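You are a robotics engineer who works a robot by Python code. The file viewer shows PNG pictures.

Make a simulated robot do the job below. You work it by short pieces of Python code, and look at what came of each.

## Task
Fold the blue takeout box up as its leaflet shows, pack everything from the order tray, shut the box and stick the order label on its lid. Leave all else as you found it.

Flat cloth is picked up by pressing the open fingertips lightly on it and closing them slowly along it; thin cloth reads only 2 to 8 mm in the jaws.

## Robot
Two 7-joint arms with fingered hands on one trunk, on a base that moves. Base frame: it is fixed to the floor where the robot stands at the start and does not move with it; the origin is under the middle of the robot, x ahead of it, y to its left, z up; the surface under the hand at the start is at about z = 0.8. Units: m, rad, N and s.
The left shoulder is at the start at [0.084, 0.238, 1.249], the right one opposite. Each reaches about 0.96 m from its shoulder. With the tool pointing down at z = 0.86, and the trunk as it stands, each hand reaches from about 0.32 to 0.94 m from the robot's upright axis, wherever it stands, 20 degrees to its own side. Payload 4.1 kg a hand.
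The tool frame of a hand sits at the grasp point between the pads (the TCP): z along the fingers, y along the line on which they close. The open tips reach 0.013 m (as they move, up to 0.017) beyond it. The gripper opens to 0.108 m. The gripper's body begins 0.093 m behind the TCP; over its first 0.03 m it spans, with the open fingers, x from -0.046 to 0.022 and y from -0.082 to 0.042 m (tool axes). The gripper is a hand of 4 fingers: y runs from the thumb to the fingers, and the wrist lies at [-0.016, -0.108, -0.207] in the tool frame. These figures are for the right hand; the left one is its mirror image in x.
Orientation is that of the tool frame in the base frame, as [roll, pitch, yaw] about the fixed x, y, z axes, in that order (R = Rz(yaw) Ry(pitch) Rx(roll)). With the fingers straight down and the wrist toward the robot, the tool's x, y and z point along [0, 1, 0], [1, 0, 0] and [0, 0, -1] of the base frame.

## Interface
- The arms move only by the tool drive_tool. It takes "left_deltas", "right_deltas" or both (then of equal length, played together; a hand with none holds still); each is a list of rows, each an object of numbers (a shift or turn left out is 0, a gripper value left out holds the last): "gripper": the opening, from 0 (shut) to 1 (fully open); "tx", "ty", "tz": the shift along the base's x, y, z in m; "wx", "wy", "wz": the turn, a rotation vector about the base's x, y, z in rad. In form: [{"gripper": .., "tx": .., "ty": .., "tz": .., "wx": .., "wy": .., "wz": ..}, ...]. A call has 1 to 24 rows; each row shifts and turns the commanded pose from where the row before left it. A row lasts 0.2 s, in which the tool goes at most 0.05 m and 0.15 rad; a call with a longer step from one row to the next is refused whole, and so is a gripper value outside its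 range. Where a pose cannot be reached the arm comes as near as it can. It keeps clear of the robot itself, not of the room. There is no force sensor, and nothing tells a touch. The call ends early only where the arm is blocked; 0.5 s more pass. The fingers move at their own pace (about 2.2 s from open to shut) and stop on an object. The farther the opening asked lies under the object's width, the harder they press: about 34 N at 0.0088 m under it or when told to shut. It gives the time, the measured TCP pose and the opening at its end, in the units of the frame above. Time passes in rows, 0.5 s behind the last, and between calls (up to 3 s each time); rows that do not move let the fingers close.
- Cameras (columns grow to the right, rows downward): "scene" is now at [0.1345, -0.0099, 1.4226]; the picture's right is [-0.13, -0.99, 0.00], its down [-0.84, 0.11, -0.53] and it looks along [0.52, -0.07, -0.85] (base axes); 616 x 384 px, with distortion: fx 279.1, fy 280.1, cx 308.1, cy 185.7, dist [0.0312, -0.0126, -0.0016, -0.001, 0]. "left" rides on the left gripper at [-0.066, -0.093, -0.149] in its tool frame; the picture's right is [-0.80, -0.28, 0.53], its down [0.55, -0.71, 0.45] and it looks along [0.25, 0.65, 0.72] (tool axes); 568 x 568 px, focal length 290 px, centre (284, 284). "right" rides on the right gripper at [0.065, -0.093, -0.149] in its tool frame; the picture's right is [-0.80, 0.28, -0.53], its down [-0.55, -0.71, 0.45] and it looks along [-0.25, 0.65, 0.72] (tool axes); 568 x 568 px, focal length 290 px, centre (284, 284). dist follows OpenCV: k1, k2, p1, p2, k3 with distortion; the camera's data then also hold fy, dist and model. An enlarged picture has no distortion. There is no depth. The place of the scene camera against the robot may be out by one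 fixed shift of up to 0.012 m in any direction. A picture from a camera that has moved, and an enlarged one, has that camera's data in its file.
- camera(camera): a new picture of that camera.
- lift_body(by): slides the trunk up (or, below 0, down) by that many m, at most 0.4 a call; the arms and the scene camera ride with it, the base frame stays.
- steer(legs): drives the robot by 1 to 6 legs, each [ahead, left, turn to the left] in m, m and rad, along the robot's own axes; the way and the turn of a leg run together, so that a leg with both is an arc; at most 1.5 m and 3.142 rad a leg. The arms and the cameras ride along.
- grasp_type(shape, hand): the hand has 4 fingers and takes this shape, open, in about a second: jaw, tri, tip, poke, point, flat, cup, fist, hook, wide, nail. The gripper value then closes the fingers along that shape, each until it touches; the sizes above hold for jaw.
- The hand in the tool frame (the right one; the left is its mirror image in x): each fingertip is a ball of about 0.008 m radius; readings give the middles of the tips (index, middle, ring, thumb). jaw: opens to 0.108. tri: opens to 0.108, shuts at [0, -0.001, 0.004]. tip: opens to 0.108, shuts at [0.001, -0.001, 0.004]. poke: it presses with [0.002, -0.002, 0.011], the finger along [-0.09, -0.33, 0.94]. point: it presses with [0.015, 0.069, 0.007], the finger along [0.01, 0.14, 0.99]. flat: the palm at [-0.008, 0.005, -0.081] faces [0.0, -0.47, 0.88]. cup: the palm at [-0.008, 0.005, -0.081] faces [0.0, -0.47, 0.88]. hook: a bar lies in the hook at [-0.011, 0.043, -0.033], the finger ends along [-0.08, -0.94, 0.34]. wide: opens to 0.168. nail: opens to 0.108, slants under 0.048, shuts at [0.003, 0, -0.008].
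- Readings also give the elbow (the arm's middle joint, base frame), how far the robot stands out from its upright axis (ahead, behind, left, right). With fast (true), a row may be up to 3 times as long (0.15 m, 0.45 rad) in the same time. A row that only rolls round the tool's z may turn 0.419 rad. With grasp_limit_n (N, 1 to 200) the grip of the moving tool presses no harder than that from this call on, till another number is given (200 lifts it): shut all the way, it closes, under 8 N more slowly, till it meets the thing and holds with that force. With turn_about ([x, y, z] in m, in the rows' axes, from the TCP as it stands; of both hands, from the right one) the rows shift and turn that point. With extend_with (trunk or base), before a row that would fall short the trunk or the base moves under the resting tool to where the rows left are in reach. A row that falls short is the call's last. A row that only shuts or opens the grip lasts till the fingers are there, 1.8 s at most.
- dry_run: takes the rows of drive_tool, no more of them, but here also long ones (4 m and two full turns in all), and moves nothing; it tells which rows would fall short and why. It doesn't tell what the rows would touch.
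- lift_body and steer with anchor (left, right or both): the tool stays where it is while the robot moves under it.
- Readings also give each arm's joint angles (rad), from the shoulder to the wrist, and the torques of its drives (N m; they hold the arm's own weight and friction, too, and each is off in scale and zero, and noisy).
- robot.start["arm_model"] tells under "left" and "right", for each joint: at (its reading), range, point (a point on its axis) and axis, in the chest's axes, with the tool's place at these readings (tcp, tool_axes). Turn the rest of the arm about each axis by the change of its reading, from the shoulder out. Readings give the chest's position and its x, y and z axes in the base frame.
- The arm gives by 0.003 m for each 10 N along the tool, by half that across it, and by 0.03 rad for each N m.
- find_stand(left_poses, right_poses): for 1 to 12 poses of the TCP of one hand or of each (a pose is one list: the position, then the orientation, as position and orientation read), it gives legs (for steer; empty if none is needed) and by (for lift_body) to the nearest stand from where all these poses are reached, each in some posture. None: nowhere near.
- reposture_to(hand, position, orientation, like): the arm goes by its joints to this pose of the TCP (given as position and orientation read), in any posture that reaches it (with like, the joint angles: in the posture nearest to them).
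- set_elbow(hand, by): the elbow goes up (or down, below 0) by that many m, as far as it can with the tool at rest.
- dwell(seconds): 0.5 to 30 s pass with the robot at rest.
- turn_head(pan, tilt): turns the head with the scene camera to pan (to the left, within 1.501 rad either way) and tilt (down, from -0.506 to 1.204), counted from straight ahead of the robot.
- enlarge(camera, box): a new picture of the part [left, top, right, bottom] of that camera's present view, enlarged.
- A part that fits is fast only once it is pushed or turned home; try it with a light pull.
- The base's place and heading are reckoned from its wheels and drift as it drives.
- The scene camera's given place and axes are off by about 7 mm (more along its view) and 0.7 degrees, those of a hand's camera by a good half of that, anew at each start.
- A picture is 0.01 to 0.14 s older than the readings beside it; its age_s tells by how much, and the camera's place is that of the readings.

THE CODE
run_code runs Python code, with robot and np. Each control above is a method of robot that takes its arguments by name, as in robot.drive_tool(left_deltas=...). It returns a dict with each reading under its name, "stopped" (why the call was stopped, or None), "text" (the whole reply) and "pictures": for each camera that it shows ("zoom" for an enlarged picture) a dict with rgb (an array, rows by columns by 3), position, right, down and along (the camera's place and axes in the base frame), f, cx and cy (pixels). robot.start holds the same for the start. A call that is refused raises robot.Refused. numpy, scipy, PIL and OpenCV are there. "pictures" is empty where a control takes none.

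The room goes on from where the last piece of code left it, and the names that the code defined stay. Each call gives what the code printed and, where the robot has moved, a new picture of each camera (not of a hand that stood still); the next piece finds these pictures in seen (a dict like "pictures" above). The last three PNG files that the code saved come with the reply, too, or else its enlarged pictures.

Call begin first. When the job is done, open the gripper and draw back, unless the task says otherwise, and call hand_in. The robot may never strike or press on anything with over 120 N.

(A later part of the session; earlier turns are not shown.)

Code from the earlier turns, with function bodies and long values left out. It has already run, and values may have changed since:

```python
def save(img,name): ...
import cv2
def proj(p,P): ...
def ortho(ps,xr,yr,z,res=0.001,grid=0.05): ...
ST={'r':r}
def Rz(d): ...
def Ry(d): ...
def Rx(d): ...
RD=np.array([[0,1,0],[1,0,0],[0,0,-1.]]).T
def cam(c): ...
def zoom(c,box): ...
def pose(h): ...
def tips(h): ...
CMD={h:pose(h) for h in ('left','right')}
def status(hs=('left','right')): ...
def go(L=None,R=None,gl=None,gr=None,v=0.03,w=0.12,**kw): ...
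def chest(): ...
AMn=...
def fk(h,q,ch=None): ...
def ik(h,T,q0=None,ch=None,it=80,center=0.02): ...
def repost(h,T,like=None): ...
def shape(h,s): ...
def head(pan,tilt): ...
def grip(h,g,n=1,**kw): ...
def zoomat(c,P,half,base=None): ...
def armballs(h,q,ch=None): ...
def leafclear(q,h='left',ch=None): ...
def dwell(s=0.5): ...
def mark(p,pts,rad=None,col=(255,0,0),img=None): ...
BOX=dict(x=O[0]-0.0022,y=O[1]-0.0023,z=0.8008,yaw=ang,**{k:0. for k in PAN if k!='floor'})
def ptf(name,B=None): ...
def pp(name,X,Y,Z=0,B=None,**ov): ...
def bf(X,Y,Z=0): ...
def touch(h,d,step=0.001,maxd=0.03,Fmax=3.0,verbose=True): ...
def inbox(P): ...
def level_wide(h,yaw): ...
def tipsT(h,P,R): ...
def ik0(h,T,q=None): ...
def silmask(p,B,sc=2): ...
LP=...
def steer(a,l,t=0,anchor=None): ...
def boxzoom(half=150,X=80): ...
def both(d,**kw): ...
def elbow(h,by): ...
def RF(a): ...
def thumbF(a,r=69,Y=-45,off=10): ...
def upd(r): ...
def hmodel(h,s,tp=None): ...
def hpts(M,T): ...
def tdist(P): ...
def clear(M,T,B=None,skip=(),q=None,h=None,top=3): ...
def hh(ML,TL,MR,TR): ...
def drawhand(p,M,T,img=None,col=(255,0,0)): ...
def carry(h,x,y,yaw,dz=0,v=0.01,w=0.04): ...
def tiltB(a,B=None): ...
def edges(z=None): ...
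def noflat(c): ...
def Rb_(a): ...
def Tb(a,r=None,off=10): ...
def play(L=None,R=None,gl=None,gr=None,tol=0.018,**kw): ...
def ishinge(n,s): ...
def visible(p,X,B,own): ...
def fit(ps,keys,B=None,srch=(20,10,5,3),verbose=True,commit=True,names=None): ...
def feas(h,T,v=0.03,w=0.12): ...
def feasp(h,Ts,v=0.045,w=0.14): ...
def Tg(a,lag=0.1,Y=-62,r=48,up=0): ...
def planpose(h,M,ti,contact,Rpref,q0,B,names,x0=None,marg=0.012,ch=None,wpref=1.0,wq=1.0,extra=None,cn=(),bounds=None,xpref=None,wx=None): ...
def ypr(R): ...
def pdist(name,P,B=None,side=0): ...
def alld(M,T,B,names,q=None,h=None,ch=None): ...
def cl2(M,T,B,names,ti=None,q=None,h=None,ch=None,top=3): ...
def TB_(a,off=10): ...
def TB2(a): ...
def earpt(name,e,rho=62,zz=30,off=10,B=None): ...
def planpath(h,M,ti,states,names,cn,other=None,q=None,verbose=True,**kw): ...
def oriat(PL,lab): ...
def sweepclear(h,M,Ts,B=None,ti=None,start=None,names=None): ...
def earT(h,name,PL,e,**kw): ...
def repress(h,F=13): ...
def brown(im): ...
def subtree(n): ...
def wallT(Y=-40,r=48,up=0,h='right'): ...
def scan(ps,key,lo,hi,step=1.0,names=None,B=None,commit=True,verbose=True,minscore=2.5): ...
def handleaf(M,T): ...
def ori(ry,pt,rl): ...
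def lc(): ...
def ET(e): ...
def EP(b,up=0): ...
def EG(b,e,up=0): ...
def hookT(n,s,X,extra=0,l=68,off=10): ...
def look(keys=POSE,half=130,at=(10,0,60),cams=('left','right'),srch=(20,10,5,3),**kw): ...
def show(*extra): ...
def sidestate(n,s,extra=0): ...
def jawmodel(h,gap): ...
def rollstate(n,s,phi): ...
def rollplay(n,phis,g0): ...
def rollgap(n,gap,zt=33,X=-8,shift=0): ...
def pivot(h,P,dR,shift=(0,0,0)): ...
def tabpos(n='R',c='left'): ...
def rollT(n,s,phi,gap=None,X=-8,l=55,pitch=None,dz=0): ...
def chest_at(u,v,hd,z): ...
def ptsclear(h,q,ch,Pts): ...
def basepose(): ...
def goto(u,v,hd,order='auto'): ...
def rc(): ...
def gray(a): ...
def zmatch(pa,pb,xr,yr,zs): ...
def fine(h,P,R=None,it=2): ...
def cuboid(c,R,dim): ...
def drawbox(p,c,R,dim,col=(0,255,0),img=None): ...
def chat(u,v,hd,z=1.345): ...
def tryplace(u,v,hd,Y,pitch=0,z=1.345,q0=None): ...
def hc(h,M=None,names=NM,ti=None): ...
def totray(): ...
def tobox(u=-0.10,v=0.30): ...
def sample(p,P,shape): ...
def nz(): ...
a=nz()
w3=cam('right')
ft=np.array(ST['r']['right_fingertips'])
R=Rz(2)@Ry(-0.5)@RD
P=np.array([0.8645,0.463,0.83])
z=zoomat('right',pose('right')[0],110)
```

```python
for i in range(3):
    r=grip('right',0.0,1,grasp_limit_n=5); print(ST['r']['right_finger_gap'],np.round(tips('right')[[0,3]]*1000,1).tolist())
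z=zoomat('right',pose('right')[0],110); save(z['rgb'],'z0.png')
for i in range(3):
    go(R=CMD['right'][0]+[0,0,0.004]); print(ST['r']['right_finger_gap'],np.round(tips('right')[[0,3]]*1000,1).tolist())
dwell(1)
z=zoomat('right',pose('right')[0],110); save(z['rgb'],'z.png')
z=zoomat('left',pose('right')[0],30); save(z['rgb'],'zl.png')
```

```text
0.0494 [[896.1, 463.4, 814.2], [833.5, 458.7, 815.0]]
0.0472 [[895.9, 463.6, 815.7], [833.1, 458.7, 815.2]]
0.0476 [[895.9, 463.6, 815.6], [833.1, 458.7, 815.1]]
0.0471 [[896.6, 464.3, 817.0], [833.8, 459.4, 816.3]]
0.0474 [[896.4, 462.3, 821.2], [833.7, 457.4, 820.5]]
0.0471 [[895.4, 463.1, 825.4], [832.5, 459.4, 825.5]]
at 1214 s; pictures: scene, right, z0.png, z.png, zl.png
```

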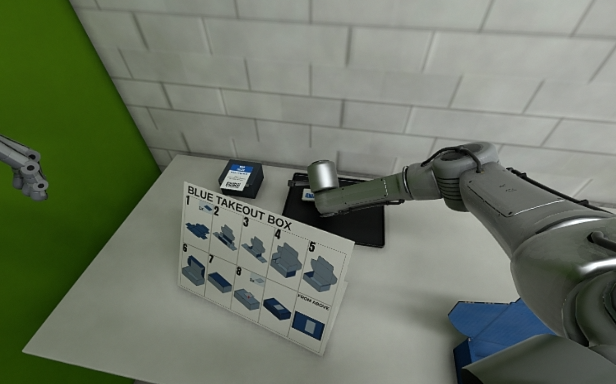

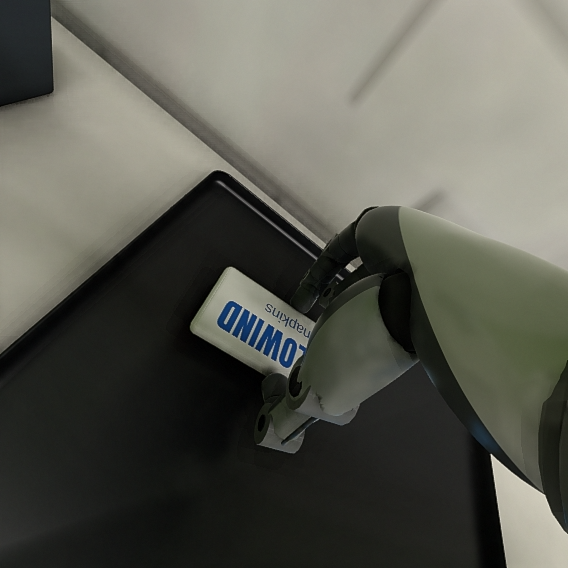

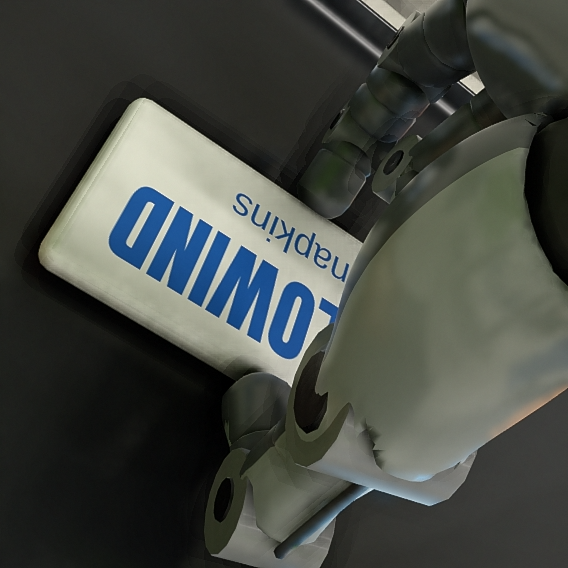

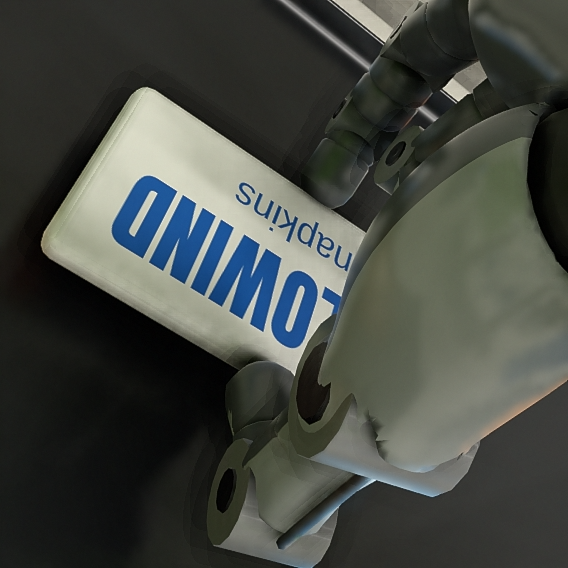

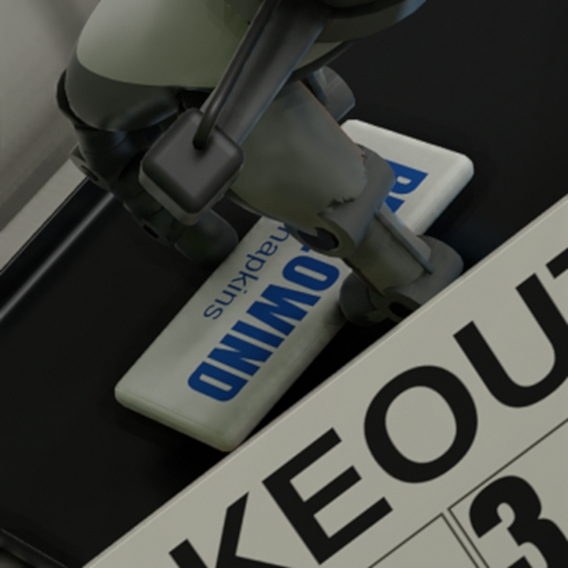

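```python
def nz(): return zoom('right',[200,275,310,385])['rgb'].astype(float).mean(2)[130:420,90:430]
a=nz()
for k in range(3):
    go(R=CMD['right'][0]+[-0.03,-0.03,0.0],v=0.03); go(R=CMD['right'][0]+[0.02,0.02,0.0],v=0.03); dwell(3)
    b=nz(); print(cv2.phaseCorrelate(a,b),ST['r']['right_finger_gap'],np.round(np.array(ST['r']['right_fingertips'])[[0,3]],4).tolist())
    if ST['r']['right_finger_gap']<0.04: break
z=zoomat('right',pose('right')[0],110); save(z['rgb'],'z.png')
```

```text
((-5.2200368803622155, 4.696864480630552), 0.5839667111498774) 0.0463 [[0.0014, 0.031, -0.0072], [-0.0022, -0.032, -0.0078]]
((-0.5936470748967224, 0.12380962102730564), 0.268319316088619) 0.0458 [[0.0014, 0.031, -0.0072], [-0.0016, -0.0322, -0.0093]]
((-0.5253347479630008, 0.0517473399657149), 0.26009001308431823) 0.0462 [[0.0014, 0.031, -0.0072], [-0.0021, -0.0316, -0.008]]
at 1229 s; pictures: scene, right, z.png
```

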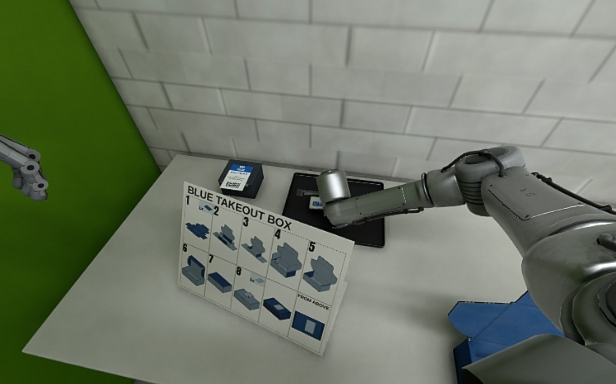

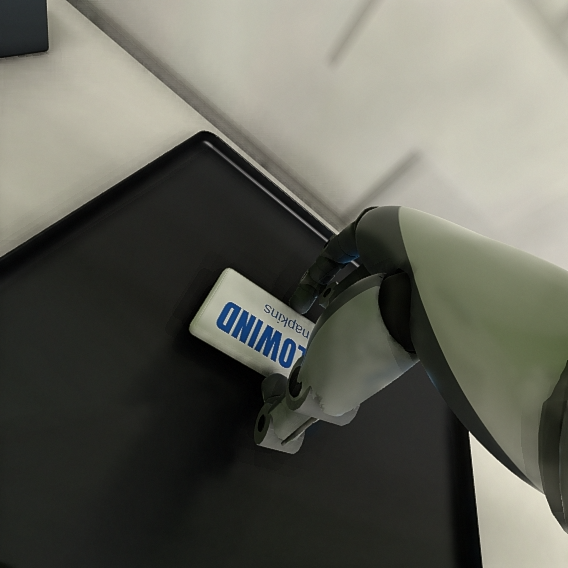

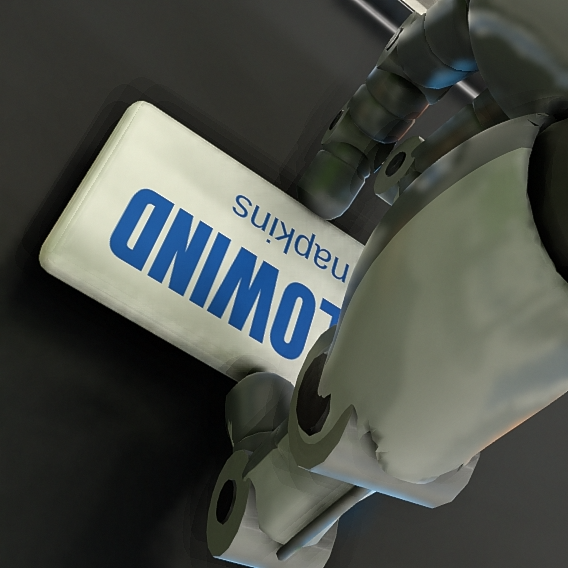

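```python
def nzz(): return gray(zoom('right',[200,275,310,385])['rgb'])
a=nzz(); tpl=a[140:300,80:300].copy()
def slip():
    m=cv2.matchTemplate(nzz(),tpl,cv2.TM_CCOEFF_NORMED); _,mx,_,loc=cv2.minMaxLoc(m); return round(mx,3),loc[0]-80,loc[1]-140,ST['r']['right_finger_gap']
for k in range(4):
    go(R=CMD['right'][0]+[0.0,-0.05,0.004],v=0.03); go(R=CMD['right'][0]+[0.0,0.05,-0.004],v=0.03); dwell(4)
    print(ST['r']['clock'],slip())
    if ST['r']['right_finger_gap']<0.04: break
save(np.dstack([nzz()]*3).astype(np.uint8),'z.png')
```

```text
1234.3 (0.994, 2, -2, 0.0464)
1240.1 (0.989, 1, -1, 0.0466)
1245.9 (0.986, 0, 0, 0.0469)
1251.7 (0.99, 1, -1, 0.0464)
at 1252 s; pictures: scene, z.png
```

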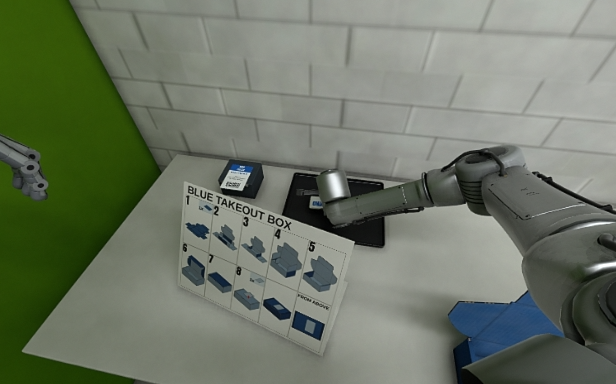

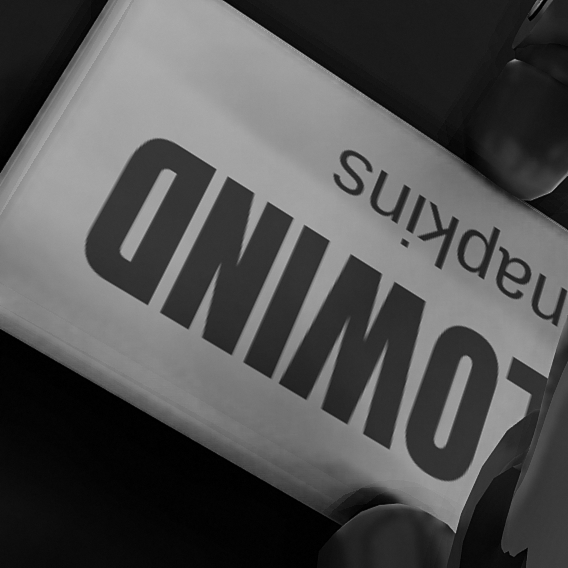

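```python
go(R=CMD['right'][0]+[0,0,0.10],v=0.015); print(slip()); rc()
go(R=(np.array([0.82,0.36,1.21]),Rz(27)@RD),v=0.02,w=0.06); print(slip()); rc(); status()
steer(-0.2,0.04); goto(-0.10,0.30,0); rc(); lc(); print(slip())
goto(-0.26,0.25,0); head(-0.35,0.7); print(slip()); status()
```

```text
(0.987, 1, -1, 0.0464)
leaf 0.133 lid 0.116
(0.983, 1, -2, 0.0464)
leaf 0.296 lid 0.221
left p [0.3914 0.7938 1.2712] err [-1.8 -0.2  0.7] rot [-0.  -0.1  0. ] gap 0.0445 elb [-0.    0.83  1.65] q [-0.093, 2.487, 0.215, 2.435, 2.351, -0.314, -0.072]
right p [0.8187 0.3592 1.2091] err [-1.3 -0.8 -0.9] rot [ 0.1 -0.   0.1] gap 0.0464 elb [ 0.59 -0.02  1.44] q [1.377, 1.464, -1.37, 2.149, 1.084, -1.058, 1.178]
base [-0.098   0.3031] 0.469
base [-0.096  0.307  0.014]
leaf 0.401 lid 0.176
leaf 0.324
(0.985, 1, -1, 0.0466)
base [-0.265  0.248  0.013]
(0.978, 0, 0, 0.0467)
left p [0.187  0.5095 1.271 ] err [ 0.   0.2 -0.6] rot [-0.   0.1  0. ] gap 0.0445 elb [-0.15  0.72  1.65] q [-0.091, 2.487, 0.215, 2.435, 2.351, -0.314, -0.072]
right p [ 0.3781 -0.0697  1.2079] err [ 0.2 -0.4 -2.4] rot [0. 0. 0.] gap 0.0467 elb [ 0.01 -0.32  1.44] q [1.377, 1.464, -1.37, 2.15, 1.084, -1.058, 1.18]
at 1266 s; pictures: scene, right, left, 2411_zoom.png, 2415_zoom.png, 2419_zoom.png
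```

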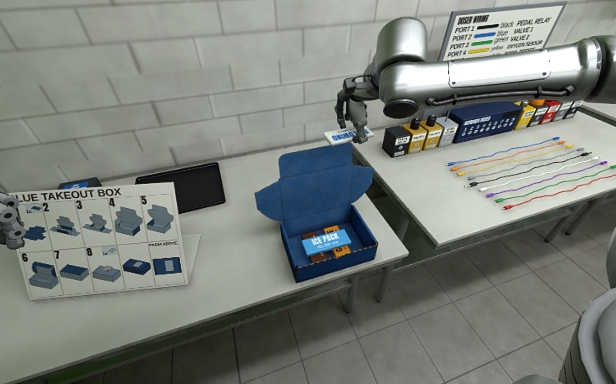

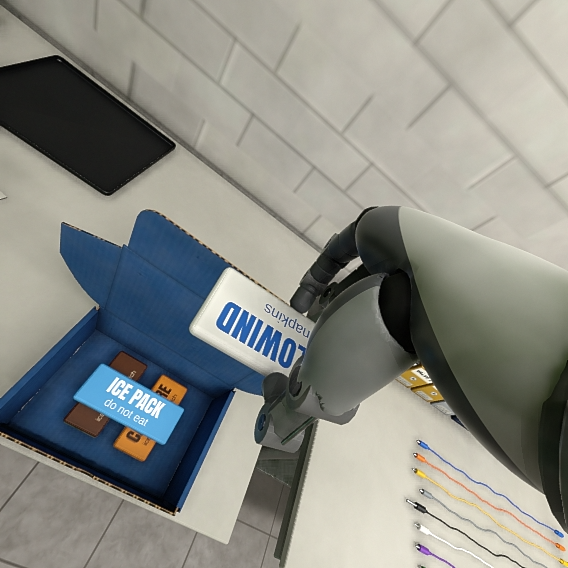

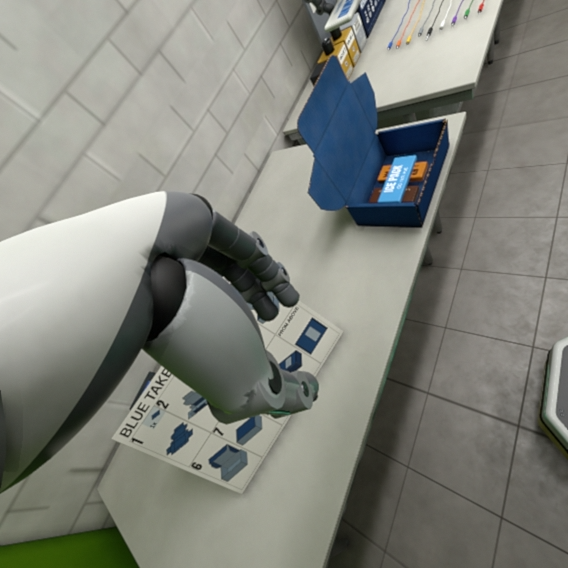

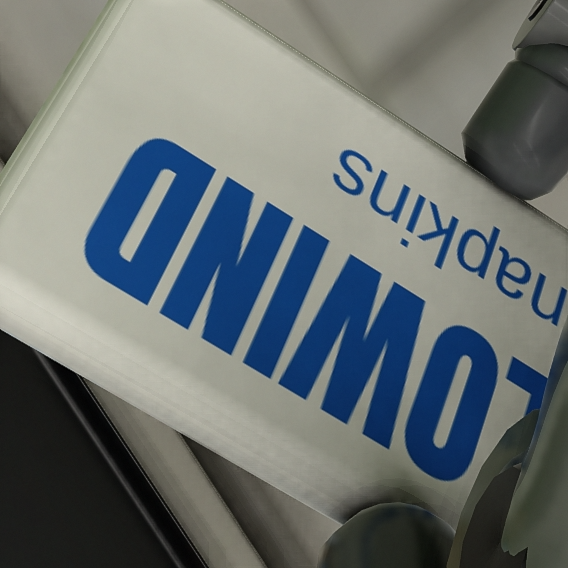

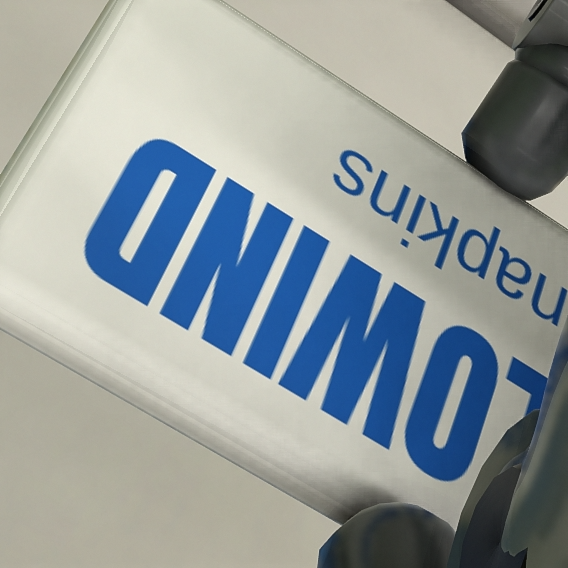

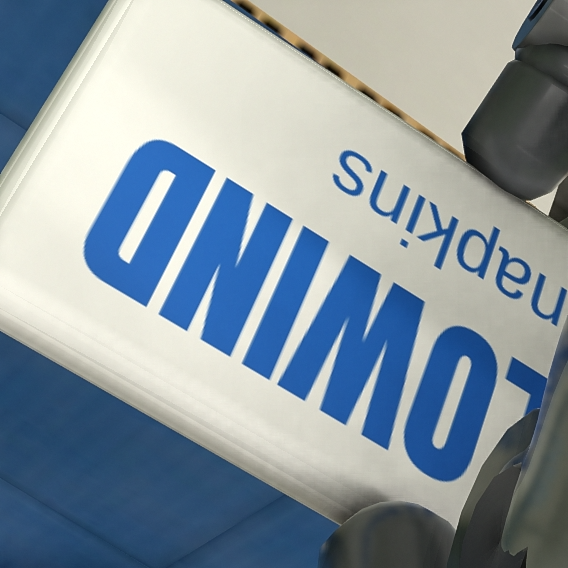

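```python
ps=look(half=70,at=(20,0,80))
save(ortho([ps[2]],(0.27,0.48),(-0.16,0.12),0.836,res=0.0005,grid=0.02),'o.png')
MN=hmodel('right','nail',ST['r']['right_fingertips']); print((MN[0][:,1]+MN[1]).max())
R=ori(0,0,0)
go(R=(bf(-20,0,330),R),v=0.02); go(R=(bf(-12,0,150),R),v=0.02); print(hc('right',MN))
ps=look(half=80,at=(20,0,60))
go(R=(bf(4,0,70),R),v=0.015); print(hc('right',MN),fine('right',bf(4,0,70)),slip())
save(zoomat('scene',bf(0,0,60),60)['rgb'],'zs.png'); save(zoomat('left',bf(0,0,80),70)['rgb'],'zl.png')
```

```text
fit n=901 inl=0.85 x=0.3714 y=-0.02436 yaw=-2.12
0.059500000000000004
[(48, 'idx1', 'lid'), (66, 'idx1', 'tuck'), (79, 'th2', 'F')]
fit n=781 inl=0.56 x=0.3762 y=-0.02534 yaw=-1.212
[(28, 'idx1', 'lid'), (32, 'th2', 'F'), (35, 'idx2', 'B')] [ 0.1 -0.2 -0.1] (0.923, -24, 31, 0.0423)
at 1273 s; pictures: scene, right, o.png, zs.png, zl.png
```

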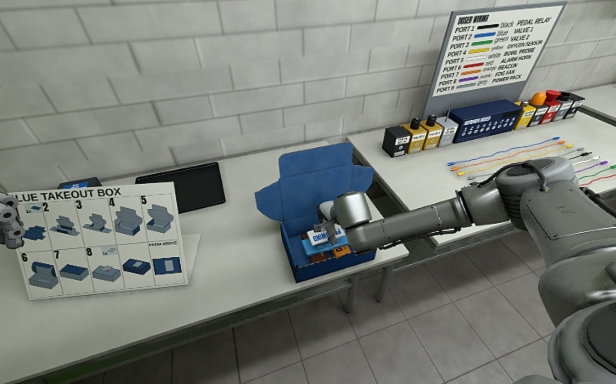

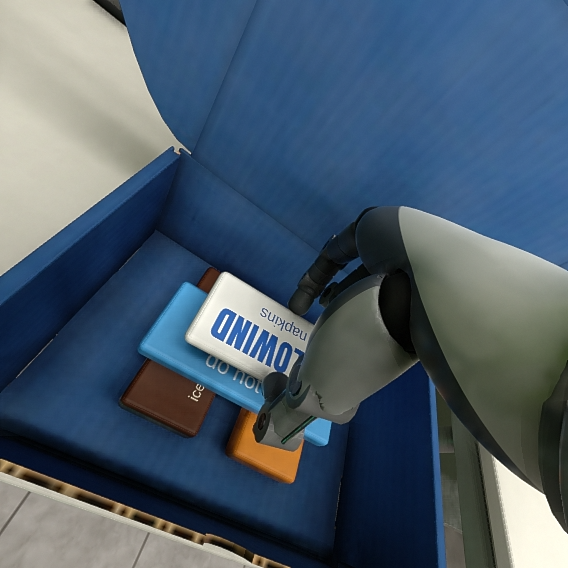

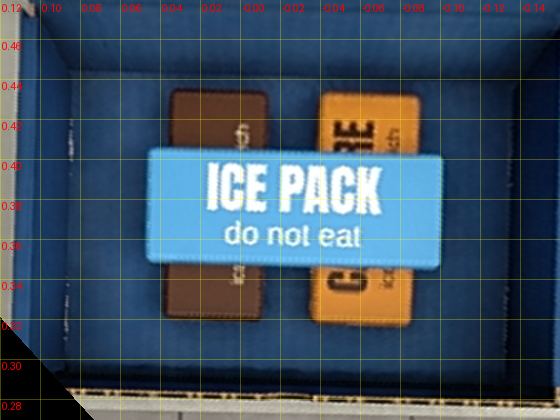

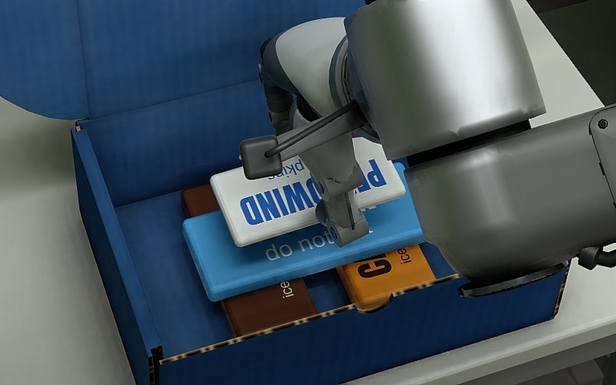

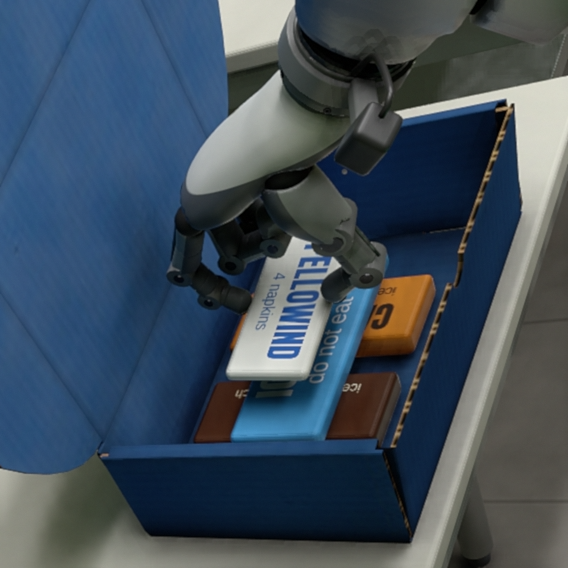

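```python
P=np.array([0.3785,-0.026,0.847])
go(R=P,v=0.012); print(fine('right',P),ST['r']['right_finger_gap'])
for i in range(6):
    go(R=CMD['right'][0]+[0,0,-0.0012]); e=pose('right')[0]-CMD['right'][0]; print(np.round(e*1000,1),np.round(tips('right')[[0,3],2]*1000,1).tolist(),ST['r']['right_finger_gap'])
    if e[2]>0.0015: break
save(zoomat('left',bf(0,0,60),60)['rgb'],'zl0.png')
go(R=CMD['right'][0]+[0,0,0.001])
grip('right',0.52,2); dwell()
go(R=CMD['right'][0]+[0,0,0.03],v=0.008)
go(R=bf(-25,0,200),v=0.025); dwell()
ps=look(half=70,at=(20,0,80)); save(zoomat('left',bf(0,0,60),60)['rgb'],'zl.png')
```

```text
[ 0.6  0.  -0.2] 0.0423
[-2.1 -0.5 -0.9] [853.3, 854.7] 0.0423
[-1.4  0.4 -0.7] [853.0, 853.7] 0.0438
[-1.2 -0.3 -1.4] [851.1, 851.8] 0.0438
[-0.4  0.4 -0.5] [850.8, 851.5] 0.0437
[-0.7 -0.8 -0.4] [848.6, 850.5] 0.0431
[-1.4  2.3  0.3] [847.8, 850.6] 0.0431
fit n=849 inl=0.74 x=0.3751 y=-0.02637 yaw=-1.112
at 1286 s; pictures: scene, right, zl0.png, zl.png
```

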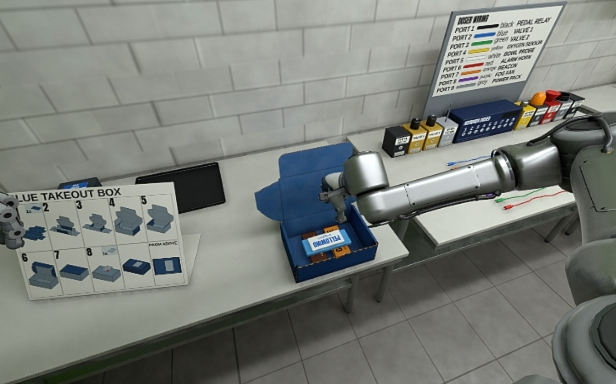

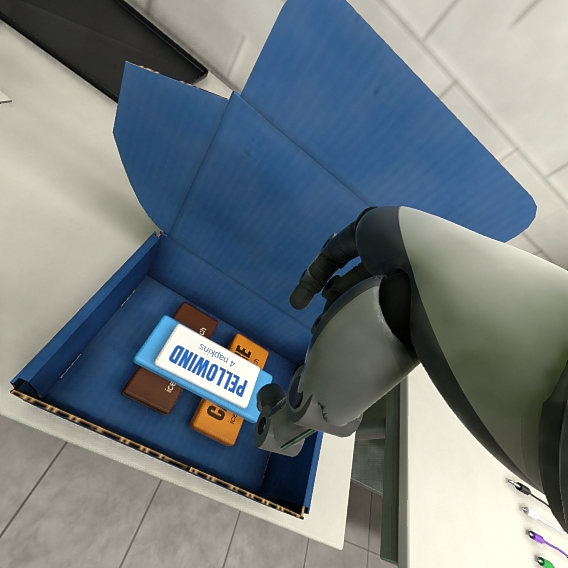

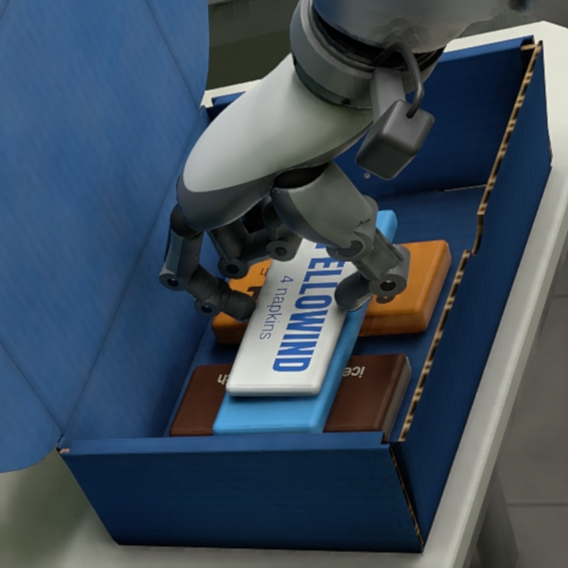

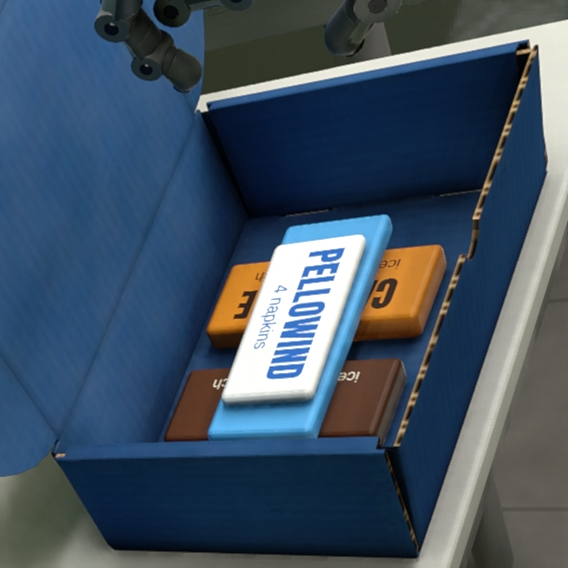

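```python
def flapT(h,th,thh,gam,side,Xf=266,r=55,B=None,roll=0):
    n='dR' if h=='right' else 'dL'; s=-1 if h=='right' else 1; B=B or BOX
    P=pp(n,Xf,s*(117+r),0,dict(B,**{n:th})); Rf,_=ptf(n,dict(B,**{n:thh}))
    ex,out,ez=Rf[:,0],s*Rf[:,1],Rf[:,2]; g=np.radians(gam)
    z=-(np.cos(g)*ex+np.sin(g)*out); y=side*ez; R=np.c_[np.cross(y,z),y,z]@Rx(roll)
    return (P-R@np.array([0.002*-s,-0.0005,0.0035]),R)
MT={h:hmodel(h,'tip0') for h in ('left','right')}
import itertools,time
def evalflap(gam,side,t0,t1,u,zc,Xf=266,r=55,roll=0,q0=None,ret=False,h='right'):
    ch=chat(u,BOX['y'],0,zc); worst=[0,9,(999,),(999,),9]; qs=[]
    best=None
    T=flapT(h,0,t0,gam,side,Xf,r,roll=roll); m=AMn[h]['rng']
    seeds=[[1.2,1.2,-1.3,1.8,2.0,-0.5,-1.0],[1.0,1.0,-1.0,1.8,1.0,-1.0,1.0],[0.8,0.6,-0.5,1.6,0.5,0.5,0],[1.5,1.5,-1.5,1.8,1.0,0.8,-1.5],[1.2,1.2,-1.3,1.8,-0.5,0.8,1.5]]
    for q in seeds if q0 is None else [q0]:
        w=[0,9]; qs=[]
        for th in np.linspace(0,134,8):
            T=flapT(h,th,t0+(t1-t0)*th/134,gam,side,Xf,r,roll=roll)
            q,ep,er,P=ik(h,T,q,ch,it=50 if th==0 else 25,center=0.01)
            w=[max(w[0],ep+0.1*er),min(w[1],np.minimum(q-m[:,0],m[:,1]-q).min())]; qs.append(q)
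            if w[0]>0.01: break
        jump=np.abs(np.diff(qs,axis=0)).max() if len(qs)>1 else 9
        if w[0]<0.01 and (best is None or w[1]-0.3*jump>best[0]): best=(w[1]-0.3*jump,w[1],jump,qs)
    return best
def geomflap(gam,side,t0,t1,Xf=266,r=55,roll=0):
    wb=(999,); wh=(999,)
    for th in np.linspace(0,134,8):
        thh=t0+(t1-t0)*th/134; TR=flapT('right',th,thh,gam,side,Xf,r,roll=roll); TL=flapT('left',th,thh,gam,side,Xf,r,roll=roll); B=dict(BOX,dL=th,dR=th)
        wb=min(wb,cl2(MT['right'],TR,B,['lid','tuck','SR','F','dL'],top=1)[0]+(round(th),)); wh=min(wh,hh(MT['left'],TL,MT['right'],TR)+(round(th),))
    return wb,wh
for side in (1,-1):
    for gam in (0,30,45,60,75,90):
        for t0,t1 in ((0,134),(15,110)):
            print(side,gam,t0,t1,geomflap(gam,side,t0,t1,Xf=275))
```

```text
1 0 0 134 ((-11, 'palm', 'tuck', 134), (80, 'idx1', 'idx1', 134))
1 0 15 110 ((-11, 'ring1', 'lid', 134), (70, 'idx1', 'idx1', 134))
1 30 0 134 ((0, 'ring1', 'lid', 134), (18, 'idx1', 'idx1', 134))
1 30 15 110 ((11, 'ring1', 'lid', 134), (40, 'idx1', 'idx1', 134))
1 45 0 134 ((9, 'ring1', 'lid', 134), (-7, 'idx1', 'idx1', 134))
1 45 15 110 ((22, 'ring1', 'lid', 134), (27, 'idx1', 'idx1', 134))
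1 60 0 134 ((18, 'ring1', 'lid', 134), (-25, 'wrist', 'wrist', 134))
1 60 15 110 ((29, 'idxtip', 'lid', 134), (18, 'idx1', 'idx1', 134))
1 75 0 134 ((26, 'ring1', 'lid', 134), (-60, 'wrist', 'wrist', 134))
1 75 15 110 ((29, 'idxtip', 'lid', 134), (13, 'idx1', 'idx1', 134))
1 90 0 134 ((26, 'idxtip', 'lid', 134), (-76, 'wrist', 'wrist', 134))
1 90 15 110 ((29, 'idxtip', 'lid', 134), (12, 'idx1', 'idx1', 134))
-1 0 0 134 ((-19, 'wrist', 'tuck', 134), (-90, 'wrist', 'wrist', 96))
-1 0 15 110 ((2, 'wrist', 'tuck', 134), (-82, 'wrist', 'wrist', 96))
-1 30 0 134 ((15, 'wrist', 'tuck', 134), (-81, 'wrist', 'wrist', 96))
-1 30 15 110 ((26, 'cam', 'tuck', 134), (-76, 'wrist', 'wrist', 115))
-1 45 0 134 ((11, 'cam', 'tuck', 134), (-73, 'wrist', 'wrist', 96))
-1 45 15 110 ((30, 'thumbtip', 'lid', 134), (-69, 'wrist', 'wrist', 115))
-1 60 0 134 ((17, 'wrist', 'dL', 134), (-67, 'wrist', 'wrist', 96))
-1 60 15 110 ((30, 'thumbtip', 'lid', 134), (-63, 'wrist', 'wrist', 115))
-1 75 0 134 ((10, 'wrist', 'dL', 134), (-68, 'wrist', 'wrist', 96))
-1 75 15 110 ((30, 'thumbtip', 'lid', 134), (-60, 'wrist', 'wrist', 115))
-1 90 0 134 ((10, 'wrist', 'dL', 134), (-69, 'wrist', 'wrist', 96))
-1 90 15 110 ((30, 'thumbtip', 'lid', 134), (-60, 'wrist', 'wrist', 115))
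at 1286 s; pictures: none, as the robot has not moved
```

```python
t=time.time()
for gam in (30,45,60):
  for t0,t1 in ((15,110),(25,110)):
    for u,zc in ((-0.05,1.35),(-0.15,1.35),(-0.22,1.35),(-0.15,1.22)):
        b=evalflap(gam,1,t0,t1,u,zc,Xf=275,h='left')
        if b is None: print(gam,t0,t1,u,zc,None); continue
        ch=chat(u,BOX['y'],0,zc)
        print(gam,t0,t1,u,zc,'mar %.2f jump %.2f leaf %.3f'%(b[1],b[2],min(leafclear(q,'left',ch) for q in b[3])),np.round(b[3][0],2),np.round(b[3][-1],2),np.round(fk('left',b[3][0],ch)[2][3],2))
print(time.time()-t)
```

```text
30 15 110 -0.05 1.35 mar 0.20 jump 0.46 leaf 0.040 [ 1.34  0.97 -1.92  1.41 -0.5   1.21  0.23] [ 1.48  0.88 -2.2   2.31 -0.11 -0.88  1.23] [0.34 0.44 1.35]
30 15 110 -0.15 1.35 mar 0.32 jump 0.46 leaf 0.040 [ 1.04  0.71 -0.95  1.2   2.07 -1.69 -2.41] [ 0.62  0.69 -0.96  2.12  0.48 -1.14 -0.05] [0.26 0.38 1.24]
30 15 110 -0.22 1.35 mar 0.03 jump 0.45 leaf 0.042 [ 1.36  0.43 -2.54  0.33  0.2   1.78 -0.09] [ 1.65  0.76 -2.28  1.77 -0.15 -0.35  1.48] [0.23 0.27 1.28]
30 15 110 -0.15 1.22 mar 0.21 jump 0.46 leaf 0.040 [ 1.15  0.81 -0.83  1.34  2.18 -1.8  -2.2 ] [ 0.96  0.87 -1.01  2.28  0.74 -1.21  0.16] [0.26 0.41 1.17]
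30 25 110 -0.05 1.35 mar 0.20 jump 0.40 leaf 0.037 [ 1.34  1.02 -1.94  1.51 -0.44  1.05  0.32] [ 1.44  0.89 -2.16  2.32 -0.09 -0.89  1.17] [0.33 0.45 1.36]
30 25 110 -0.15 1.35 mar 0.36 jump 0.39 leaf 0.037 [ 0.95  0.75 -0.83  1.33  2.   -1.6  -2.22] [ 0.6   0.66 -0.92  2.12  0.48 -1.17 -0.09] [0.23 0.4  1.22]
30 25 110 -0.22 1.35 mar 0.29 jump 0.42 leaf 0.037 [ 1.13  0.56 -0.89  0.8   1.98 -1.72 -2.46] [ 0.73  0.65 -0.95  1.91  0.6  -1.05 -0.15] [0.22 0.32 1.25]
30 25 110 -0.15 1.22 mar 0.21 jump 0.41 leaf 0.037 [ 1.08  0.86 -0.77  1.45  2.15 -1.67 -2.04] [ 0.94  0.86 -0.99  2.28  0.74 -1.23  0.14] [0.24 0.43 1.16]
45 15 110 -0.05 1.35 mar 0.16 jump 0.42 leaf 0.019 [ 1.22  1.03 -1.87  1.42 -0.35  1.19 -0.05] [ 0.95  0.86 -1.75  2.36 -0.19 -1.22  0.64] [0.32 0.46 1.33]
45 15 110 -0.15 1.35 mar 0.40 jump 0.39 leaf 0.019 [ 1.24  0.79 -1.87  0.92 -0.27  1.47 -0.11] [ 1.17  0.87 -1.81  2.11 -0.07 -0.95  0.76] [0.27 0.39 1.3 ]
45 15 110 -0.22 1.35 mar 0.03 jump 0.51 leaf 0.021 [ 1.31  0.49 -2.54  0.39  0.38  1.77 -0.29] [ 1.11  0.83 -1.65  1.93  0.07 -0.81  0.58] [0.23 0.29 1.27]
45 15 110 -0.15 1.22 mar 0.22 jump 0.40 leaf 0.019 [ 1.43  0.95 -1.85  1.12 -0.26  1.5   0.06] [ 1.75  0.95 -2.15  2.3   0.07 -0.87  1.06] [0.26 0.42 1.25]
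45 25 110 -0.05 1.35 mar 0.15 jump 0.37 leaf 0.018 [ 1.22  1.1  -1.89  1.55 -0.29  1.   -0.  ] [ 0.9   0.86 -1.69  2.36 -0.18 -1.23  0.59] [0.3  0.48 1.34]
45 25 110 -0.15 1.35 mar 0.40 jump 0.35 leaf 0.018 [ 1.25  0.89 -1.88  1.1  -0.2   1.26 -0.02] [ 1.12  0.87 -1.75  2.12 -0.05 -0.96  0.7 ] [0.25 0.42 1.31]
45 25 110 -0.22 1.35 mar 0.46 jump 0.43 leaf 0.018 [ 1.23  0.64 -1.9   0.58 -0.13  1.55 -0.05] [ 1.28  0.83 -1.86  1.91 -0.02 -0.76  0.82] [0.21 0.34 1.27]
45 25 110 -0.15 1.22 mar 0.21 jump 0.37 leaf 0.018 [ 1.43  1.03 -1.85  1.28 -0.21  1.3   0.15] [ 1.71  0.96 -2.1   2.3   0.1  -0.89  1.01] [0.24 0.45 1.26]
60 15 110 -0.05 1.35 mar 0.18 jump 0.38 leaf 0.001 [ 1.08  1.04 -1.77  1.39 -0.23  1.25 -0.31] [ 0.31  0.63 -1.22  2.28 -0.48 -1.19 -0.05] [0.3  0.48 1.29]
60 15 110 -0.15 1.35 mar 0.41 jump 0.43 leaf 0.001 [ 1.    0.77 -1.46  0.81 -0.42  1.6  -0.2 ] [ 0.78  0.78 -1.49  2.08 -0.33 -1.1   0.38] [0.24 0.4  1.22]
60 15 110 -0.22 1.35 mar 0.03 jump 0.57 leaf 0.005 [ 1.02  0.42 -0.27  0.54  1.72 -1.98 -2.97] [ 0.23  0.08 -0.51  1.91 -0.07 -0.98 -0.94] [0.21 0.3  1.21]
60 15 110 -0.15 1.22 mar 0.18 jump 0.48 leaf 0.001 [ 1.13  0.95 -1.39  1.08 -0.39  1.57  0.01] [ 1.34  0.92 -1.8   2.34 -0.08 -1.23  0.67] [0.23 0.45 1.17]
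60 25 110 -0.05 1.35 mar 0.18 jump 0.34 leaf 0.005 [ 1.04  1.12 -1.75  1.53 -0.17  1.04 -0.29] [ 0.28  0.61 -1.19  2.28 -0.47 -1.18 -0.09] [0.28 0.5  1.3 ]
60 25 110 -0.15 1.35 mar 0.42 jump 0.40 leaf 0.005 [ 0.93  0.87 -1.37  1.03 -0.42  1.36 -0.09] [ 0.78  0.78 -1.49  2.08 -0.33 -1.1   0.38] [0.21 0.44 1.22]
60 25 110 -0.22 1.35 mar 0.44 jump 0.48 leaf 0.005 [ 1.14  0.66 -1.87  0.58  0.03  1.56 -0.28] [ 0.68  0.68 -1.23  1.9  -0.2  -0.93  0.13] [0.2  0.36 1.24]
60 25 110 -0.15 1.22 mar 0.18 jump 0.45 leaf 0.005 [ 1.06  1.04 -1.33  1.26 -0.38  1.34  0.11] [ 1.33  0.92 -1.79  2.34 -0.08 -1.23  0.66] [0.2  0.48 1.17]
19.27094078063965
at 1286 s; pictures: none, as the robot has not moved
```

```python
def flapP(h,th,g0=15,g1=45,t0=20,t1=110,Xf=280,r=55,B=None):
    f=th/134; return flapT(h,th,t0+(t1-t0)*f,g0+(g1-g0)*f,1,Xf,r,B)
QA=[0.95,0.75,-0.83,1.33,2.0,-1.6,-2.22]
for g0,g1 in ((10,45),(15,45),(20,45),(25,40)):
  for u in (-0.12,-0.16):
    ch=chat(u,BOX['y'],0,1.35); q={'left':QA,'right':QA}; out=[]
    for th in np.linspace(0,134,8):
        B=dict(BOX,dL=th,dR=th); T={h:flapP(h,th,g0,g1) for h in q}; mar=9
        for h in q:
            q[h],ep,er,P=ik(h,T[h],q[h],ch,it=40,center=0.01); m=AMn[h]['rng']; mar=min(mar,np.minimum(q[h]-m[:,0],m[:,1]-q[h]).min()-100*ep)
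        ac=min(np.linalg.norm(a-b)-r1-r2 for a,r1 in armballs('left',q['left'],ch)[:14] for b,r2 in armballs('right',q['right'],ch)[:14])
        out.append((mar,leafclear(q['left'],'left',ch),ac,cl2(MT['right'],T['right'],B,['lid','tuck','SR','F','dL'],None,q['right'],'right',ch,top=1)[0],cl2(MT['right'],T['right'],B,['dR'],[0,3],top=1)[0],hh(MT['left'],T['left'],MT['right'],T['right']),q['right'].copy()))
    print(g0,g1,u,[np.round(min(o[i] for o in out),3) for i in range(3)],[min(o[i] for o in out) for i in (3,4,5)],np.round(out[0][6],2),np.round(out[-1][6],2))
print(LP.min(0),LP.max(0))
ps=cam('scene'); pl=cam('left'); print(proj(ps,[0.535,0.366,1.07]),proj(pl,[0.535,0.366,1.07]))
save(mark(zoomat('scene',np.array([0.535,0.366,1.07]),50),[[0.535,0.366,1.07]]),'a.png') if False else None
za=zoomat('scene',np.array([0.535,0.366,1.07]),50); zb=zoomat('left',np.array([0.535,0.366,1.07]),60)
for z,n in ((za,'a.png'),(zb,'b.png')):
    im=z['rgb'].copy()
    for uv in proj(z,LP): cv2.circle(im,(int(uv[0]),int(uv[1])),2,(255,0,0),-1)
    save(im,n)
```

```text
10 45 -0.12 [np.float64(0.232), np.float64(0.08), np.float64(0.136)] [(20, 'ring2', 'lid'), (-8, 'idx2', 'dR'), (27, 'idx1', 'idx1')] [ 1.11  0.75 -1.1   1.4   2.03 -1.66 -1.99] [ 0.45  0.6  -1.    2.22  0.03 -1.23 -0.1 ]
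10 45 -0.16 [np.float64(0.255), np.float64(0.08), np.float64(0.136)] [(20, 'ring2', 'lid'), (-8, 'idx2', 'dR'), (27, 'idx1', 'idx1')] [ 1.17  0.66 -1.11  1.16  2.02 -1.72 -2.1 ] [ 0.51  0.6  -0.97  2.12  0.1  -1.17 -0.11]
15 45 -0.12 [np.float64(0.23), np.float64(0.073), np.float64(0.136)] [(22, 'ring1', 'lid'), (-8, 'idx2', 'dR'), (27, 'idx1', 'idx1')] [ 1.06  0.78 -1.04  1.43  2.03 -1.63 -2.03] [ 0.43  0.58 -0.98  2.22  0.03 -1.24 -0.13]
15 45 -0.16 [np.float64(0.279), np.float64(0.073), np.float64(0.136)] [(22, 'ring1', 'lid'), (-8, 'idx2', 'dR'), (27, 'idx1', 'idx1')] [ 1.13  0.69 -1.05  1.2   2.02 -1.7  -2.13] [ 0.49  0.58 -0.95  2.12  0.1  -1.18 -0.15]
20 45 -0.12 [np.float64(0.229), np.float64(0.062), np.float64(0.136)] [(22, 'ring1', 'lid'), (-8, 'idx2', 'dR'), (27, 'idx1', 'idx1')] [ 1.01  0.8  -0.97  1.45  2.03 -1.61 -2.08] [ 0.4   0.56 -0.95  2.22  0.03 -1.24 -0.17]
20 45 -0.16 [np.float64(0.3), np.float64(0.062), np.float64(0.136)] [(22, 'ring1', 'lid'), (-8, 'idx2', 'dR'), (27, 'idx1', 'idx1')] [ 1.08  0.71 -0.98  1.23  2.01 -1.68 -2.18] [ 0.47  0.56 -0.92  2.12  0.1  -1.19 -0.18]
25 40 -0.12 [np.float64(0.233), np.float64(0.049), np.float64(0.144)] [(19, 'ring1', 'lid'), (-8, 'idx2', 'dR'), (31, 'idx1', 'idx1')] [ 0.96  0.81 -0.9   1.47  2.03 -1.59 -2.14] [ 0.45  0.59 -0.94  2.23  0.15 -1.26 -0.12]
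25 40 -0.16 [np.float64(0.316), np.float64(0.049), np.float64(0.144)] [(19, 'ring1', 'lid'), (-8, 'idx2', 'dR'), (31, 'idx1', 'idx1')] [ 1.03  0.73 -0.92  1.26  2.02 -1.66 -2.22] [ 0.52  0.59 -0.92  2.13  0.22 -1.2  -0.14]
[0.392 0.366 0.807] [0.628 0.807 1.073]
[[169.3028 181.3196]] [[233.7241 258.0594]]
at 1286 s; pictures: a.png, b.png
```

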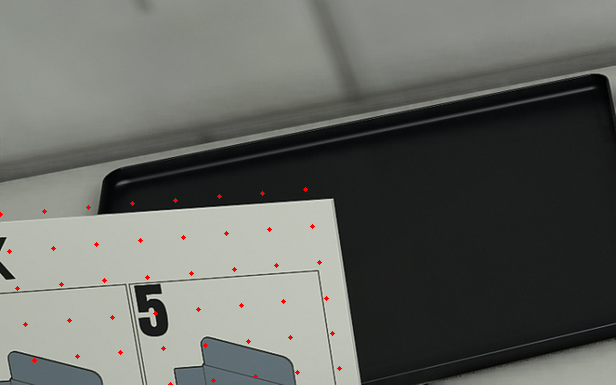

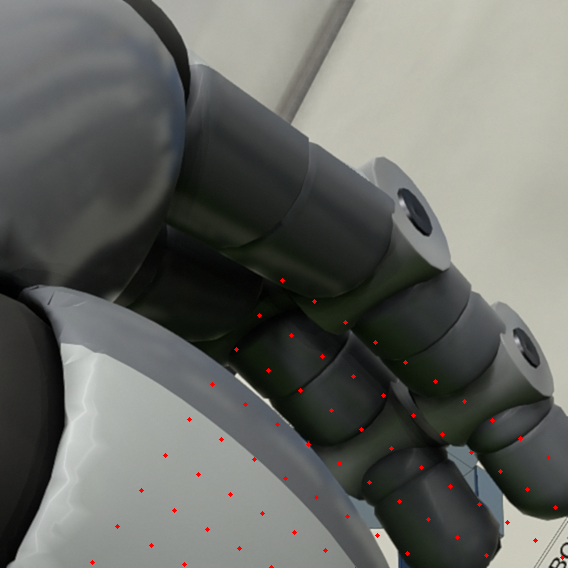

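```python
for g0,g1,t0,t1,Xf,r in ((15,38,12,116,280,58),(15,35,10,118,282,58),(15,40,10,120,282,60),(15,30,10,115,284,58)):
    out=[]
    for th in np.linspace(0,134,8):
        B=dict(BOX,dL=th,dR=th); T={h:flapP(h,th,g0,g1,t0,t1,Xf,r) for h in ('left','right')}
        out.append((cl2(MT['right'],T['right'],B,['lid','tuck','SR','F','dL'],top=1)[0],cl2(MT['right'],T['right'],B,['dR'],[0,3],top=1)[0],hh(MT['left'],T['left'],MT['right'],T['right'])))
    print(g0,g1,t0,t1,Xf,r,[min(o[i] for o in out) for i in (0,1,2)],[o[1][0] for o in out])
LP=LP+np.array([0,-0.012,0])
go(R=(bf(-60,0,330),ori(0,0,0))); status()
goto(-0.42,0.25,0); goto(-0.42,BOX['y'],0); head(0,0.55); status()
```

```text
15 38 12 116 280 58 [(16, 'ring1', 'lid'), (-6, 'idx2', 'dR'), (19, 'idx1', 'idx1')] [-2, -2, -3, -3, -4, -5, -5, -6]
15 35 10 118 282 58 [(13, 'ring1', 'lid'), (-6, 'idx2', 'dR'), (20, 'idx1', 'idx1')] [-2, -2, -3, -3, -4, -4, -5, -6]
15 40 10 120 282 60 [(17, 'ring1', 'lid'), (-6, 'idx2', 'dR'), (9, 'idx1', 'idx1')] [-2, -2, -3, -3, -4, -4, -5, -6]
15 30 10 115 284 58 [(11, 'ring1', 'lid'), (-6, 'idx2', 'dR'), (29, 'idx1', 'idx1')] [-2, -2, -3, -3, -4, -5, -5, -6]
left p [0.1877 0.5089 1.2698] err [ 0.7 -0.4 -1.8] rot [-0.   0.1  0. ] gap 0.0445 elb [-0.15  0.72  1.65] q [-0.093, 2.489, 0.215, 2.433, 2.356, -0.312, -0.077]
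right p [ 0.3159 -0.0256  1.13  ] err [ 0.8 -0.4 -0.8] rot [ 0.1 -0.  -0.1] gap 0.0573 elb [ 0.01 -0.32  1.4 ] q [1.197, 1.422, -1.41, 2.36, 0.756, -1.136, 1.494]
base [-0.423  0.254  0.015]
base [-0.418 -0.032  0.015]
left p [0.0361 0.2281 1.2708] err [ 1.8 -0.2  1.1] rot [-0. -0. -0.] gap 0.0445 elb [-0.31  0.44  1.65] q [-0.096, 2.487, 0.216, 2.431, 2.354, -0.312, -0.077]
right p [ 0.1613 -0.3061  1.128 ] err [-0.6  1.5  1.2] rot [-0.1  0.   0. ] gap 0.0573 elb [-0.14 -0.6   1.4 ] q [1.197, 1.421, -1.41, 2.358, 0.754, -1.136, 1.494]
at 1294 s; pictures: scene, right, left
```

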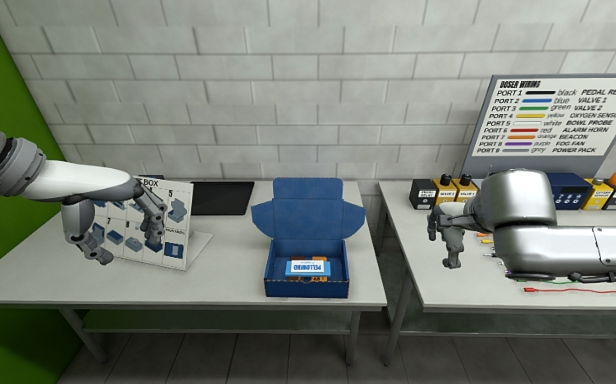

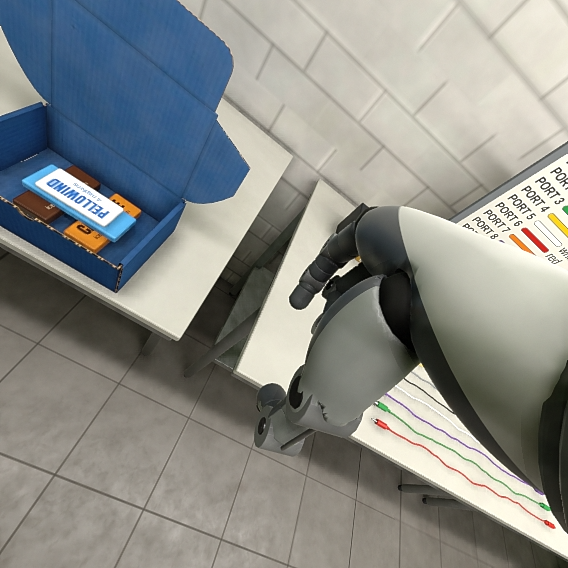

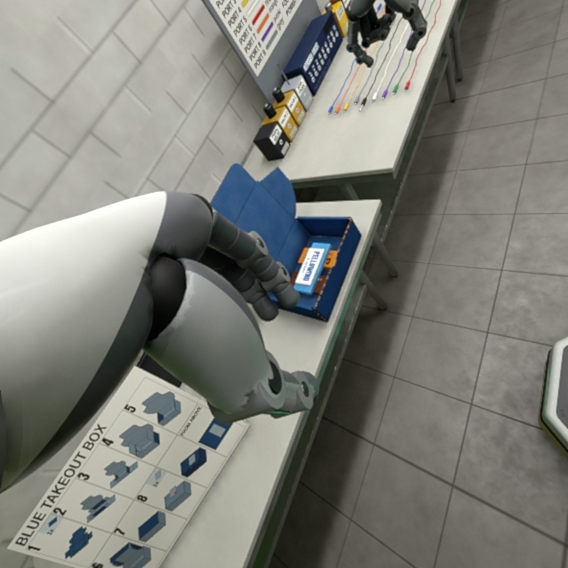

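```python
FP=dict(g0=15,g1=38,t0=12,t1=116,Xf=280,r=58)
for h in ('left','right'): shape(h,'tip'); grip(h,0.4,1)
ch=chat(-0.15,BOX['y'],0,chest()[0][2]); du=basepose()[0]+0.15
for h,s in (('right',-1),('left',1)):
    T=flapP(h,0,**FP); Tp=(T[0]+[0,s*0.025,0.15],T[1])
    q,ep,er,P=ik(h,T,QA,ch,it=60,center=0.01); q,ep,er,P=ik(h,Tp,q,ch,it=60,center=0.01); print(h,np.round(q,2),ep,er,np.round(Tp[0],3))
    repost(h,(Tp[0]+[du,0,0],Tp[1]),like=q)
dwell(); status()
```

```text
right [ 1.38  0.86 -1.15  1.31  2.28 -1.84 -2.15] 1.719087067568606e-07 5.279907862577729e-07 [ 0.467 -0.227  1.15 ]
left [ 1.4   0.83 -1.18  1.25  2.28 -1.86 -2.2 ] 1.9462550461319826e-09 5.589116006964252e-09 [0.473 0.171 1.15 ]
left p [0.2044 0.1703 1.1505] err [-0.8 -0.3  0.6] rot [0.1 0.1 0.1] gap 0.0401 elb [0.   0.39 1.37] q [1.382, 0.836, -1.155, 1.297, 2.265, -1.857, -2.176]
right p [ 0.1977 -0.227   1.1496] err [-0.7  0.  -0.3] rot [-0.  -0.  -0.1] gap 0.0448 elb [ 0.01 -0.46  1.39] q [1.401, 0.908, -1.223, 1.379, 2.325, -1.765, -2.147]
at 1308 s; pictures: scene, right, left
```

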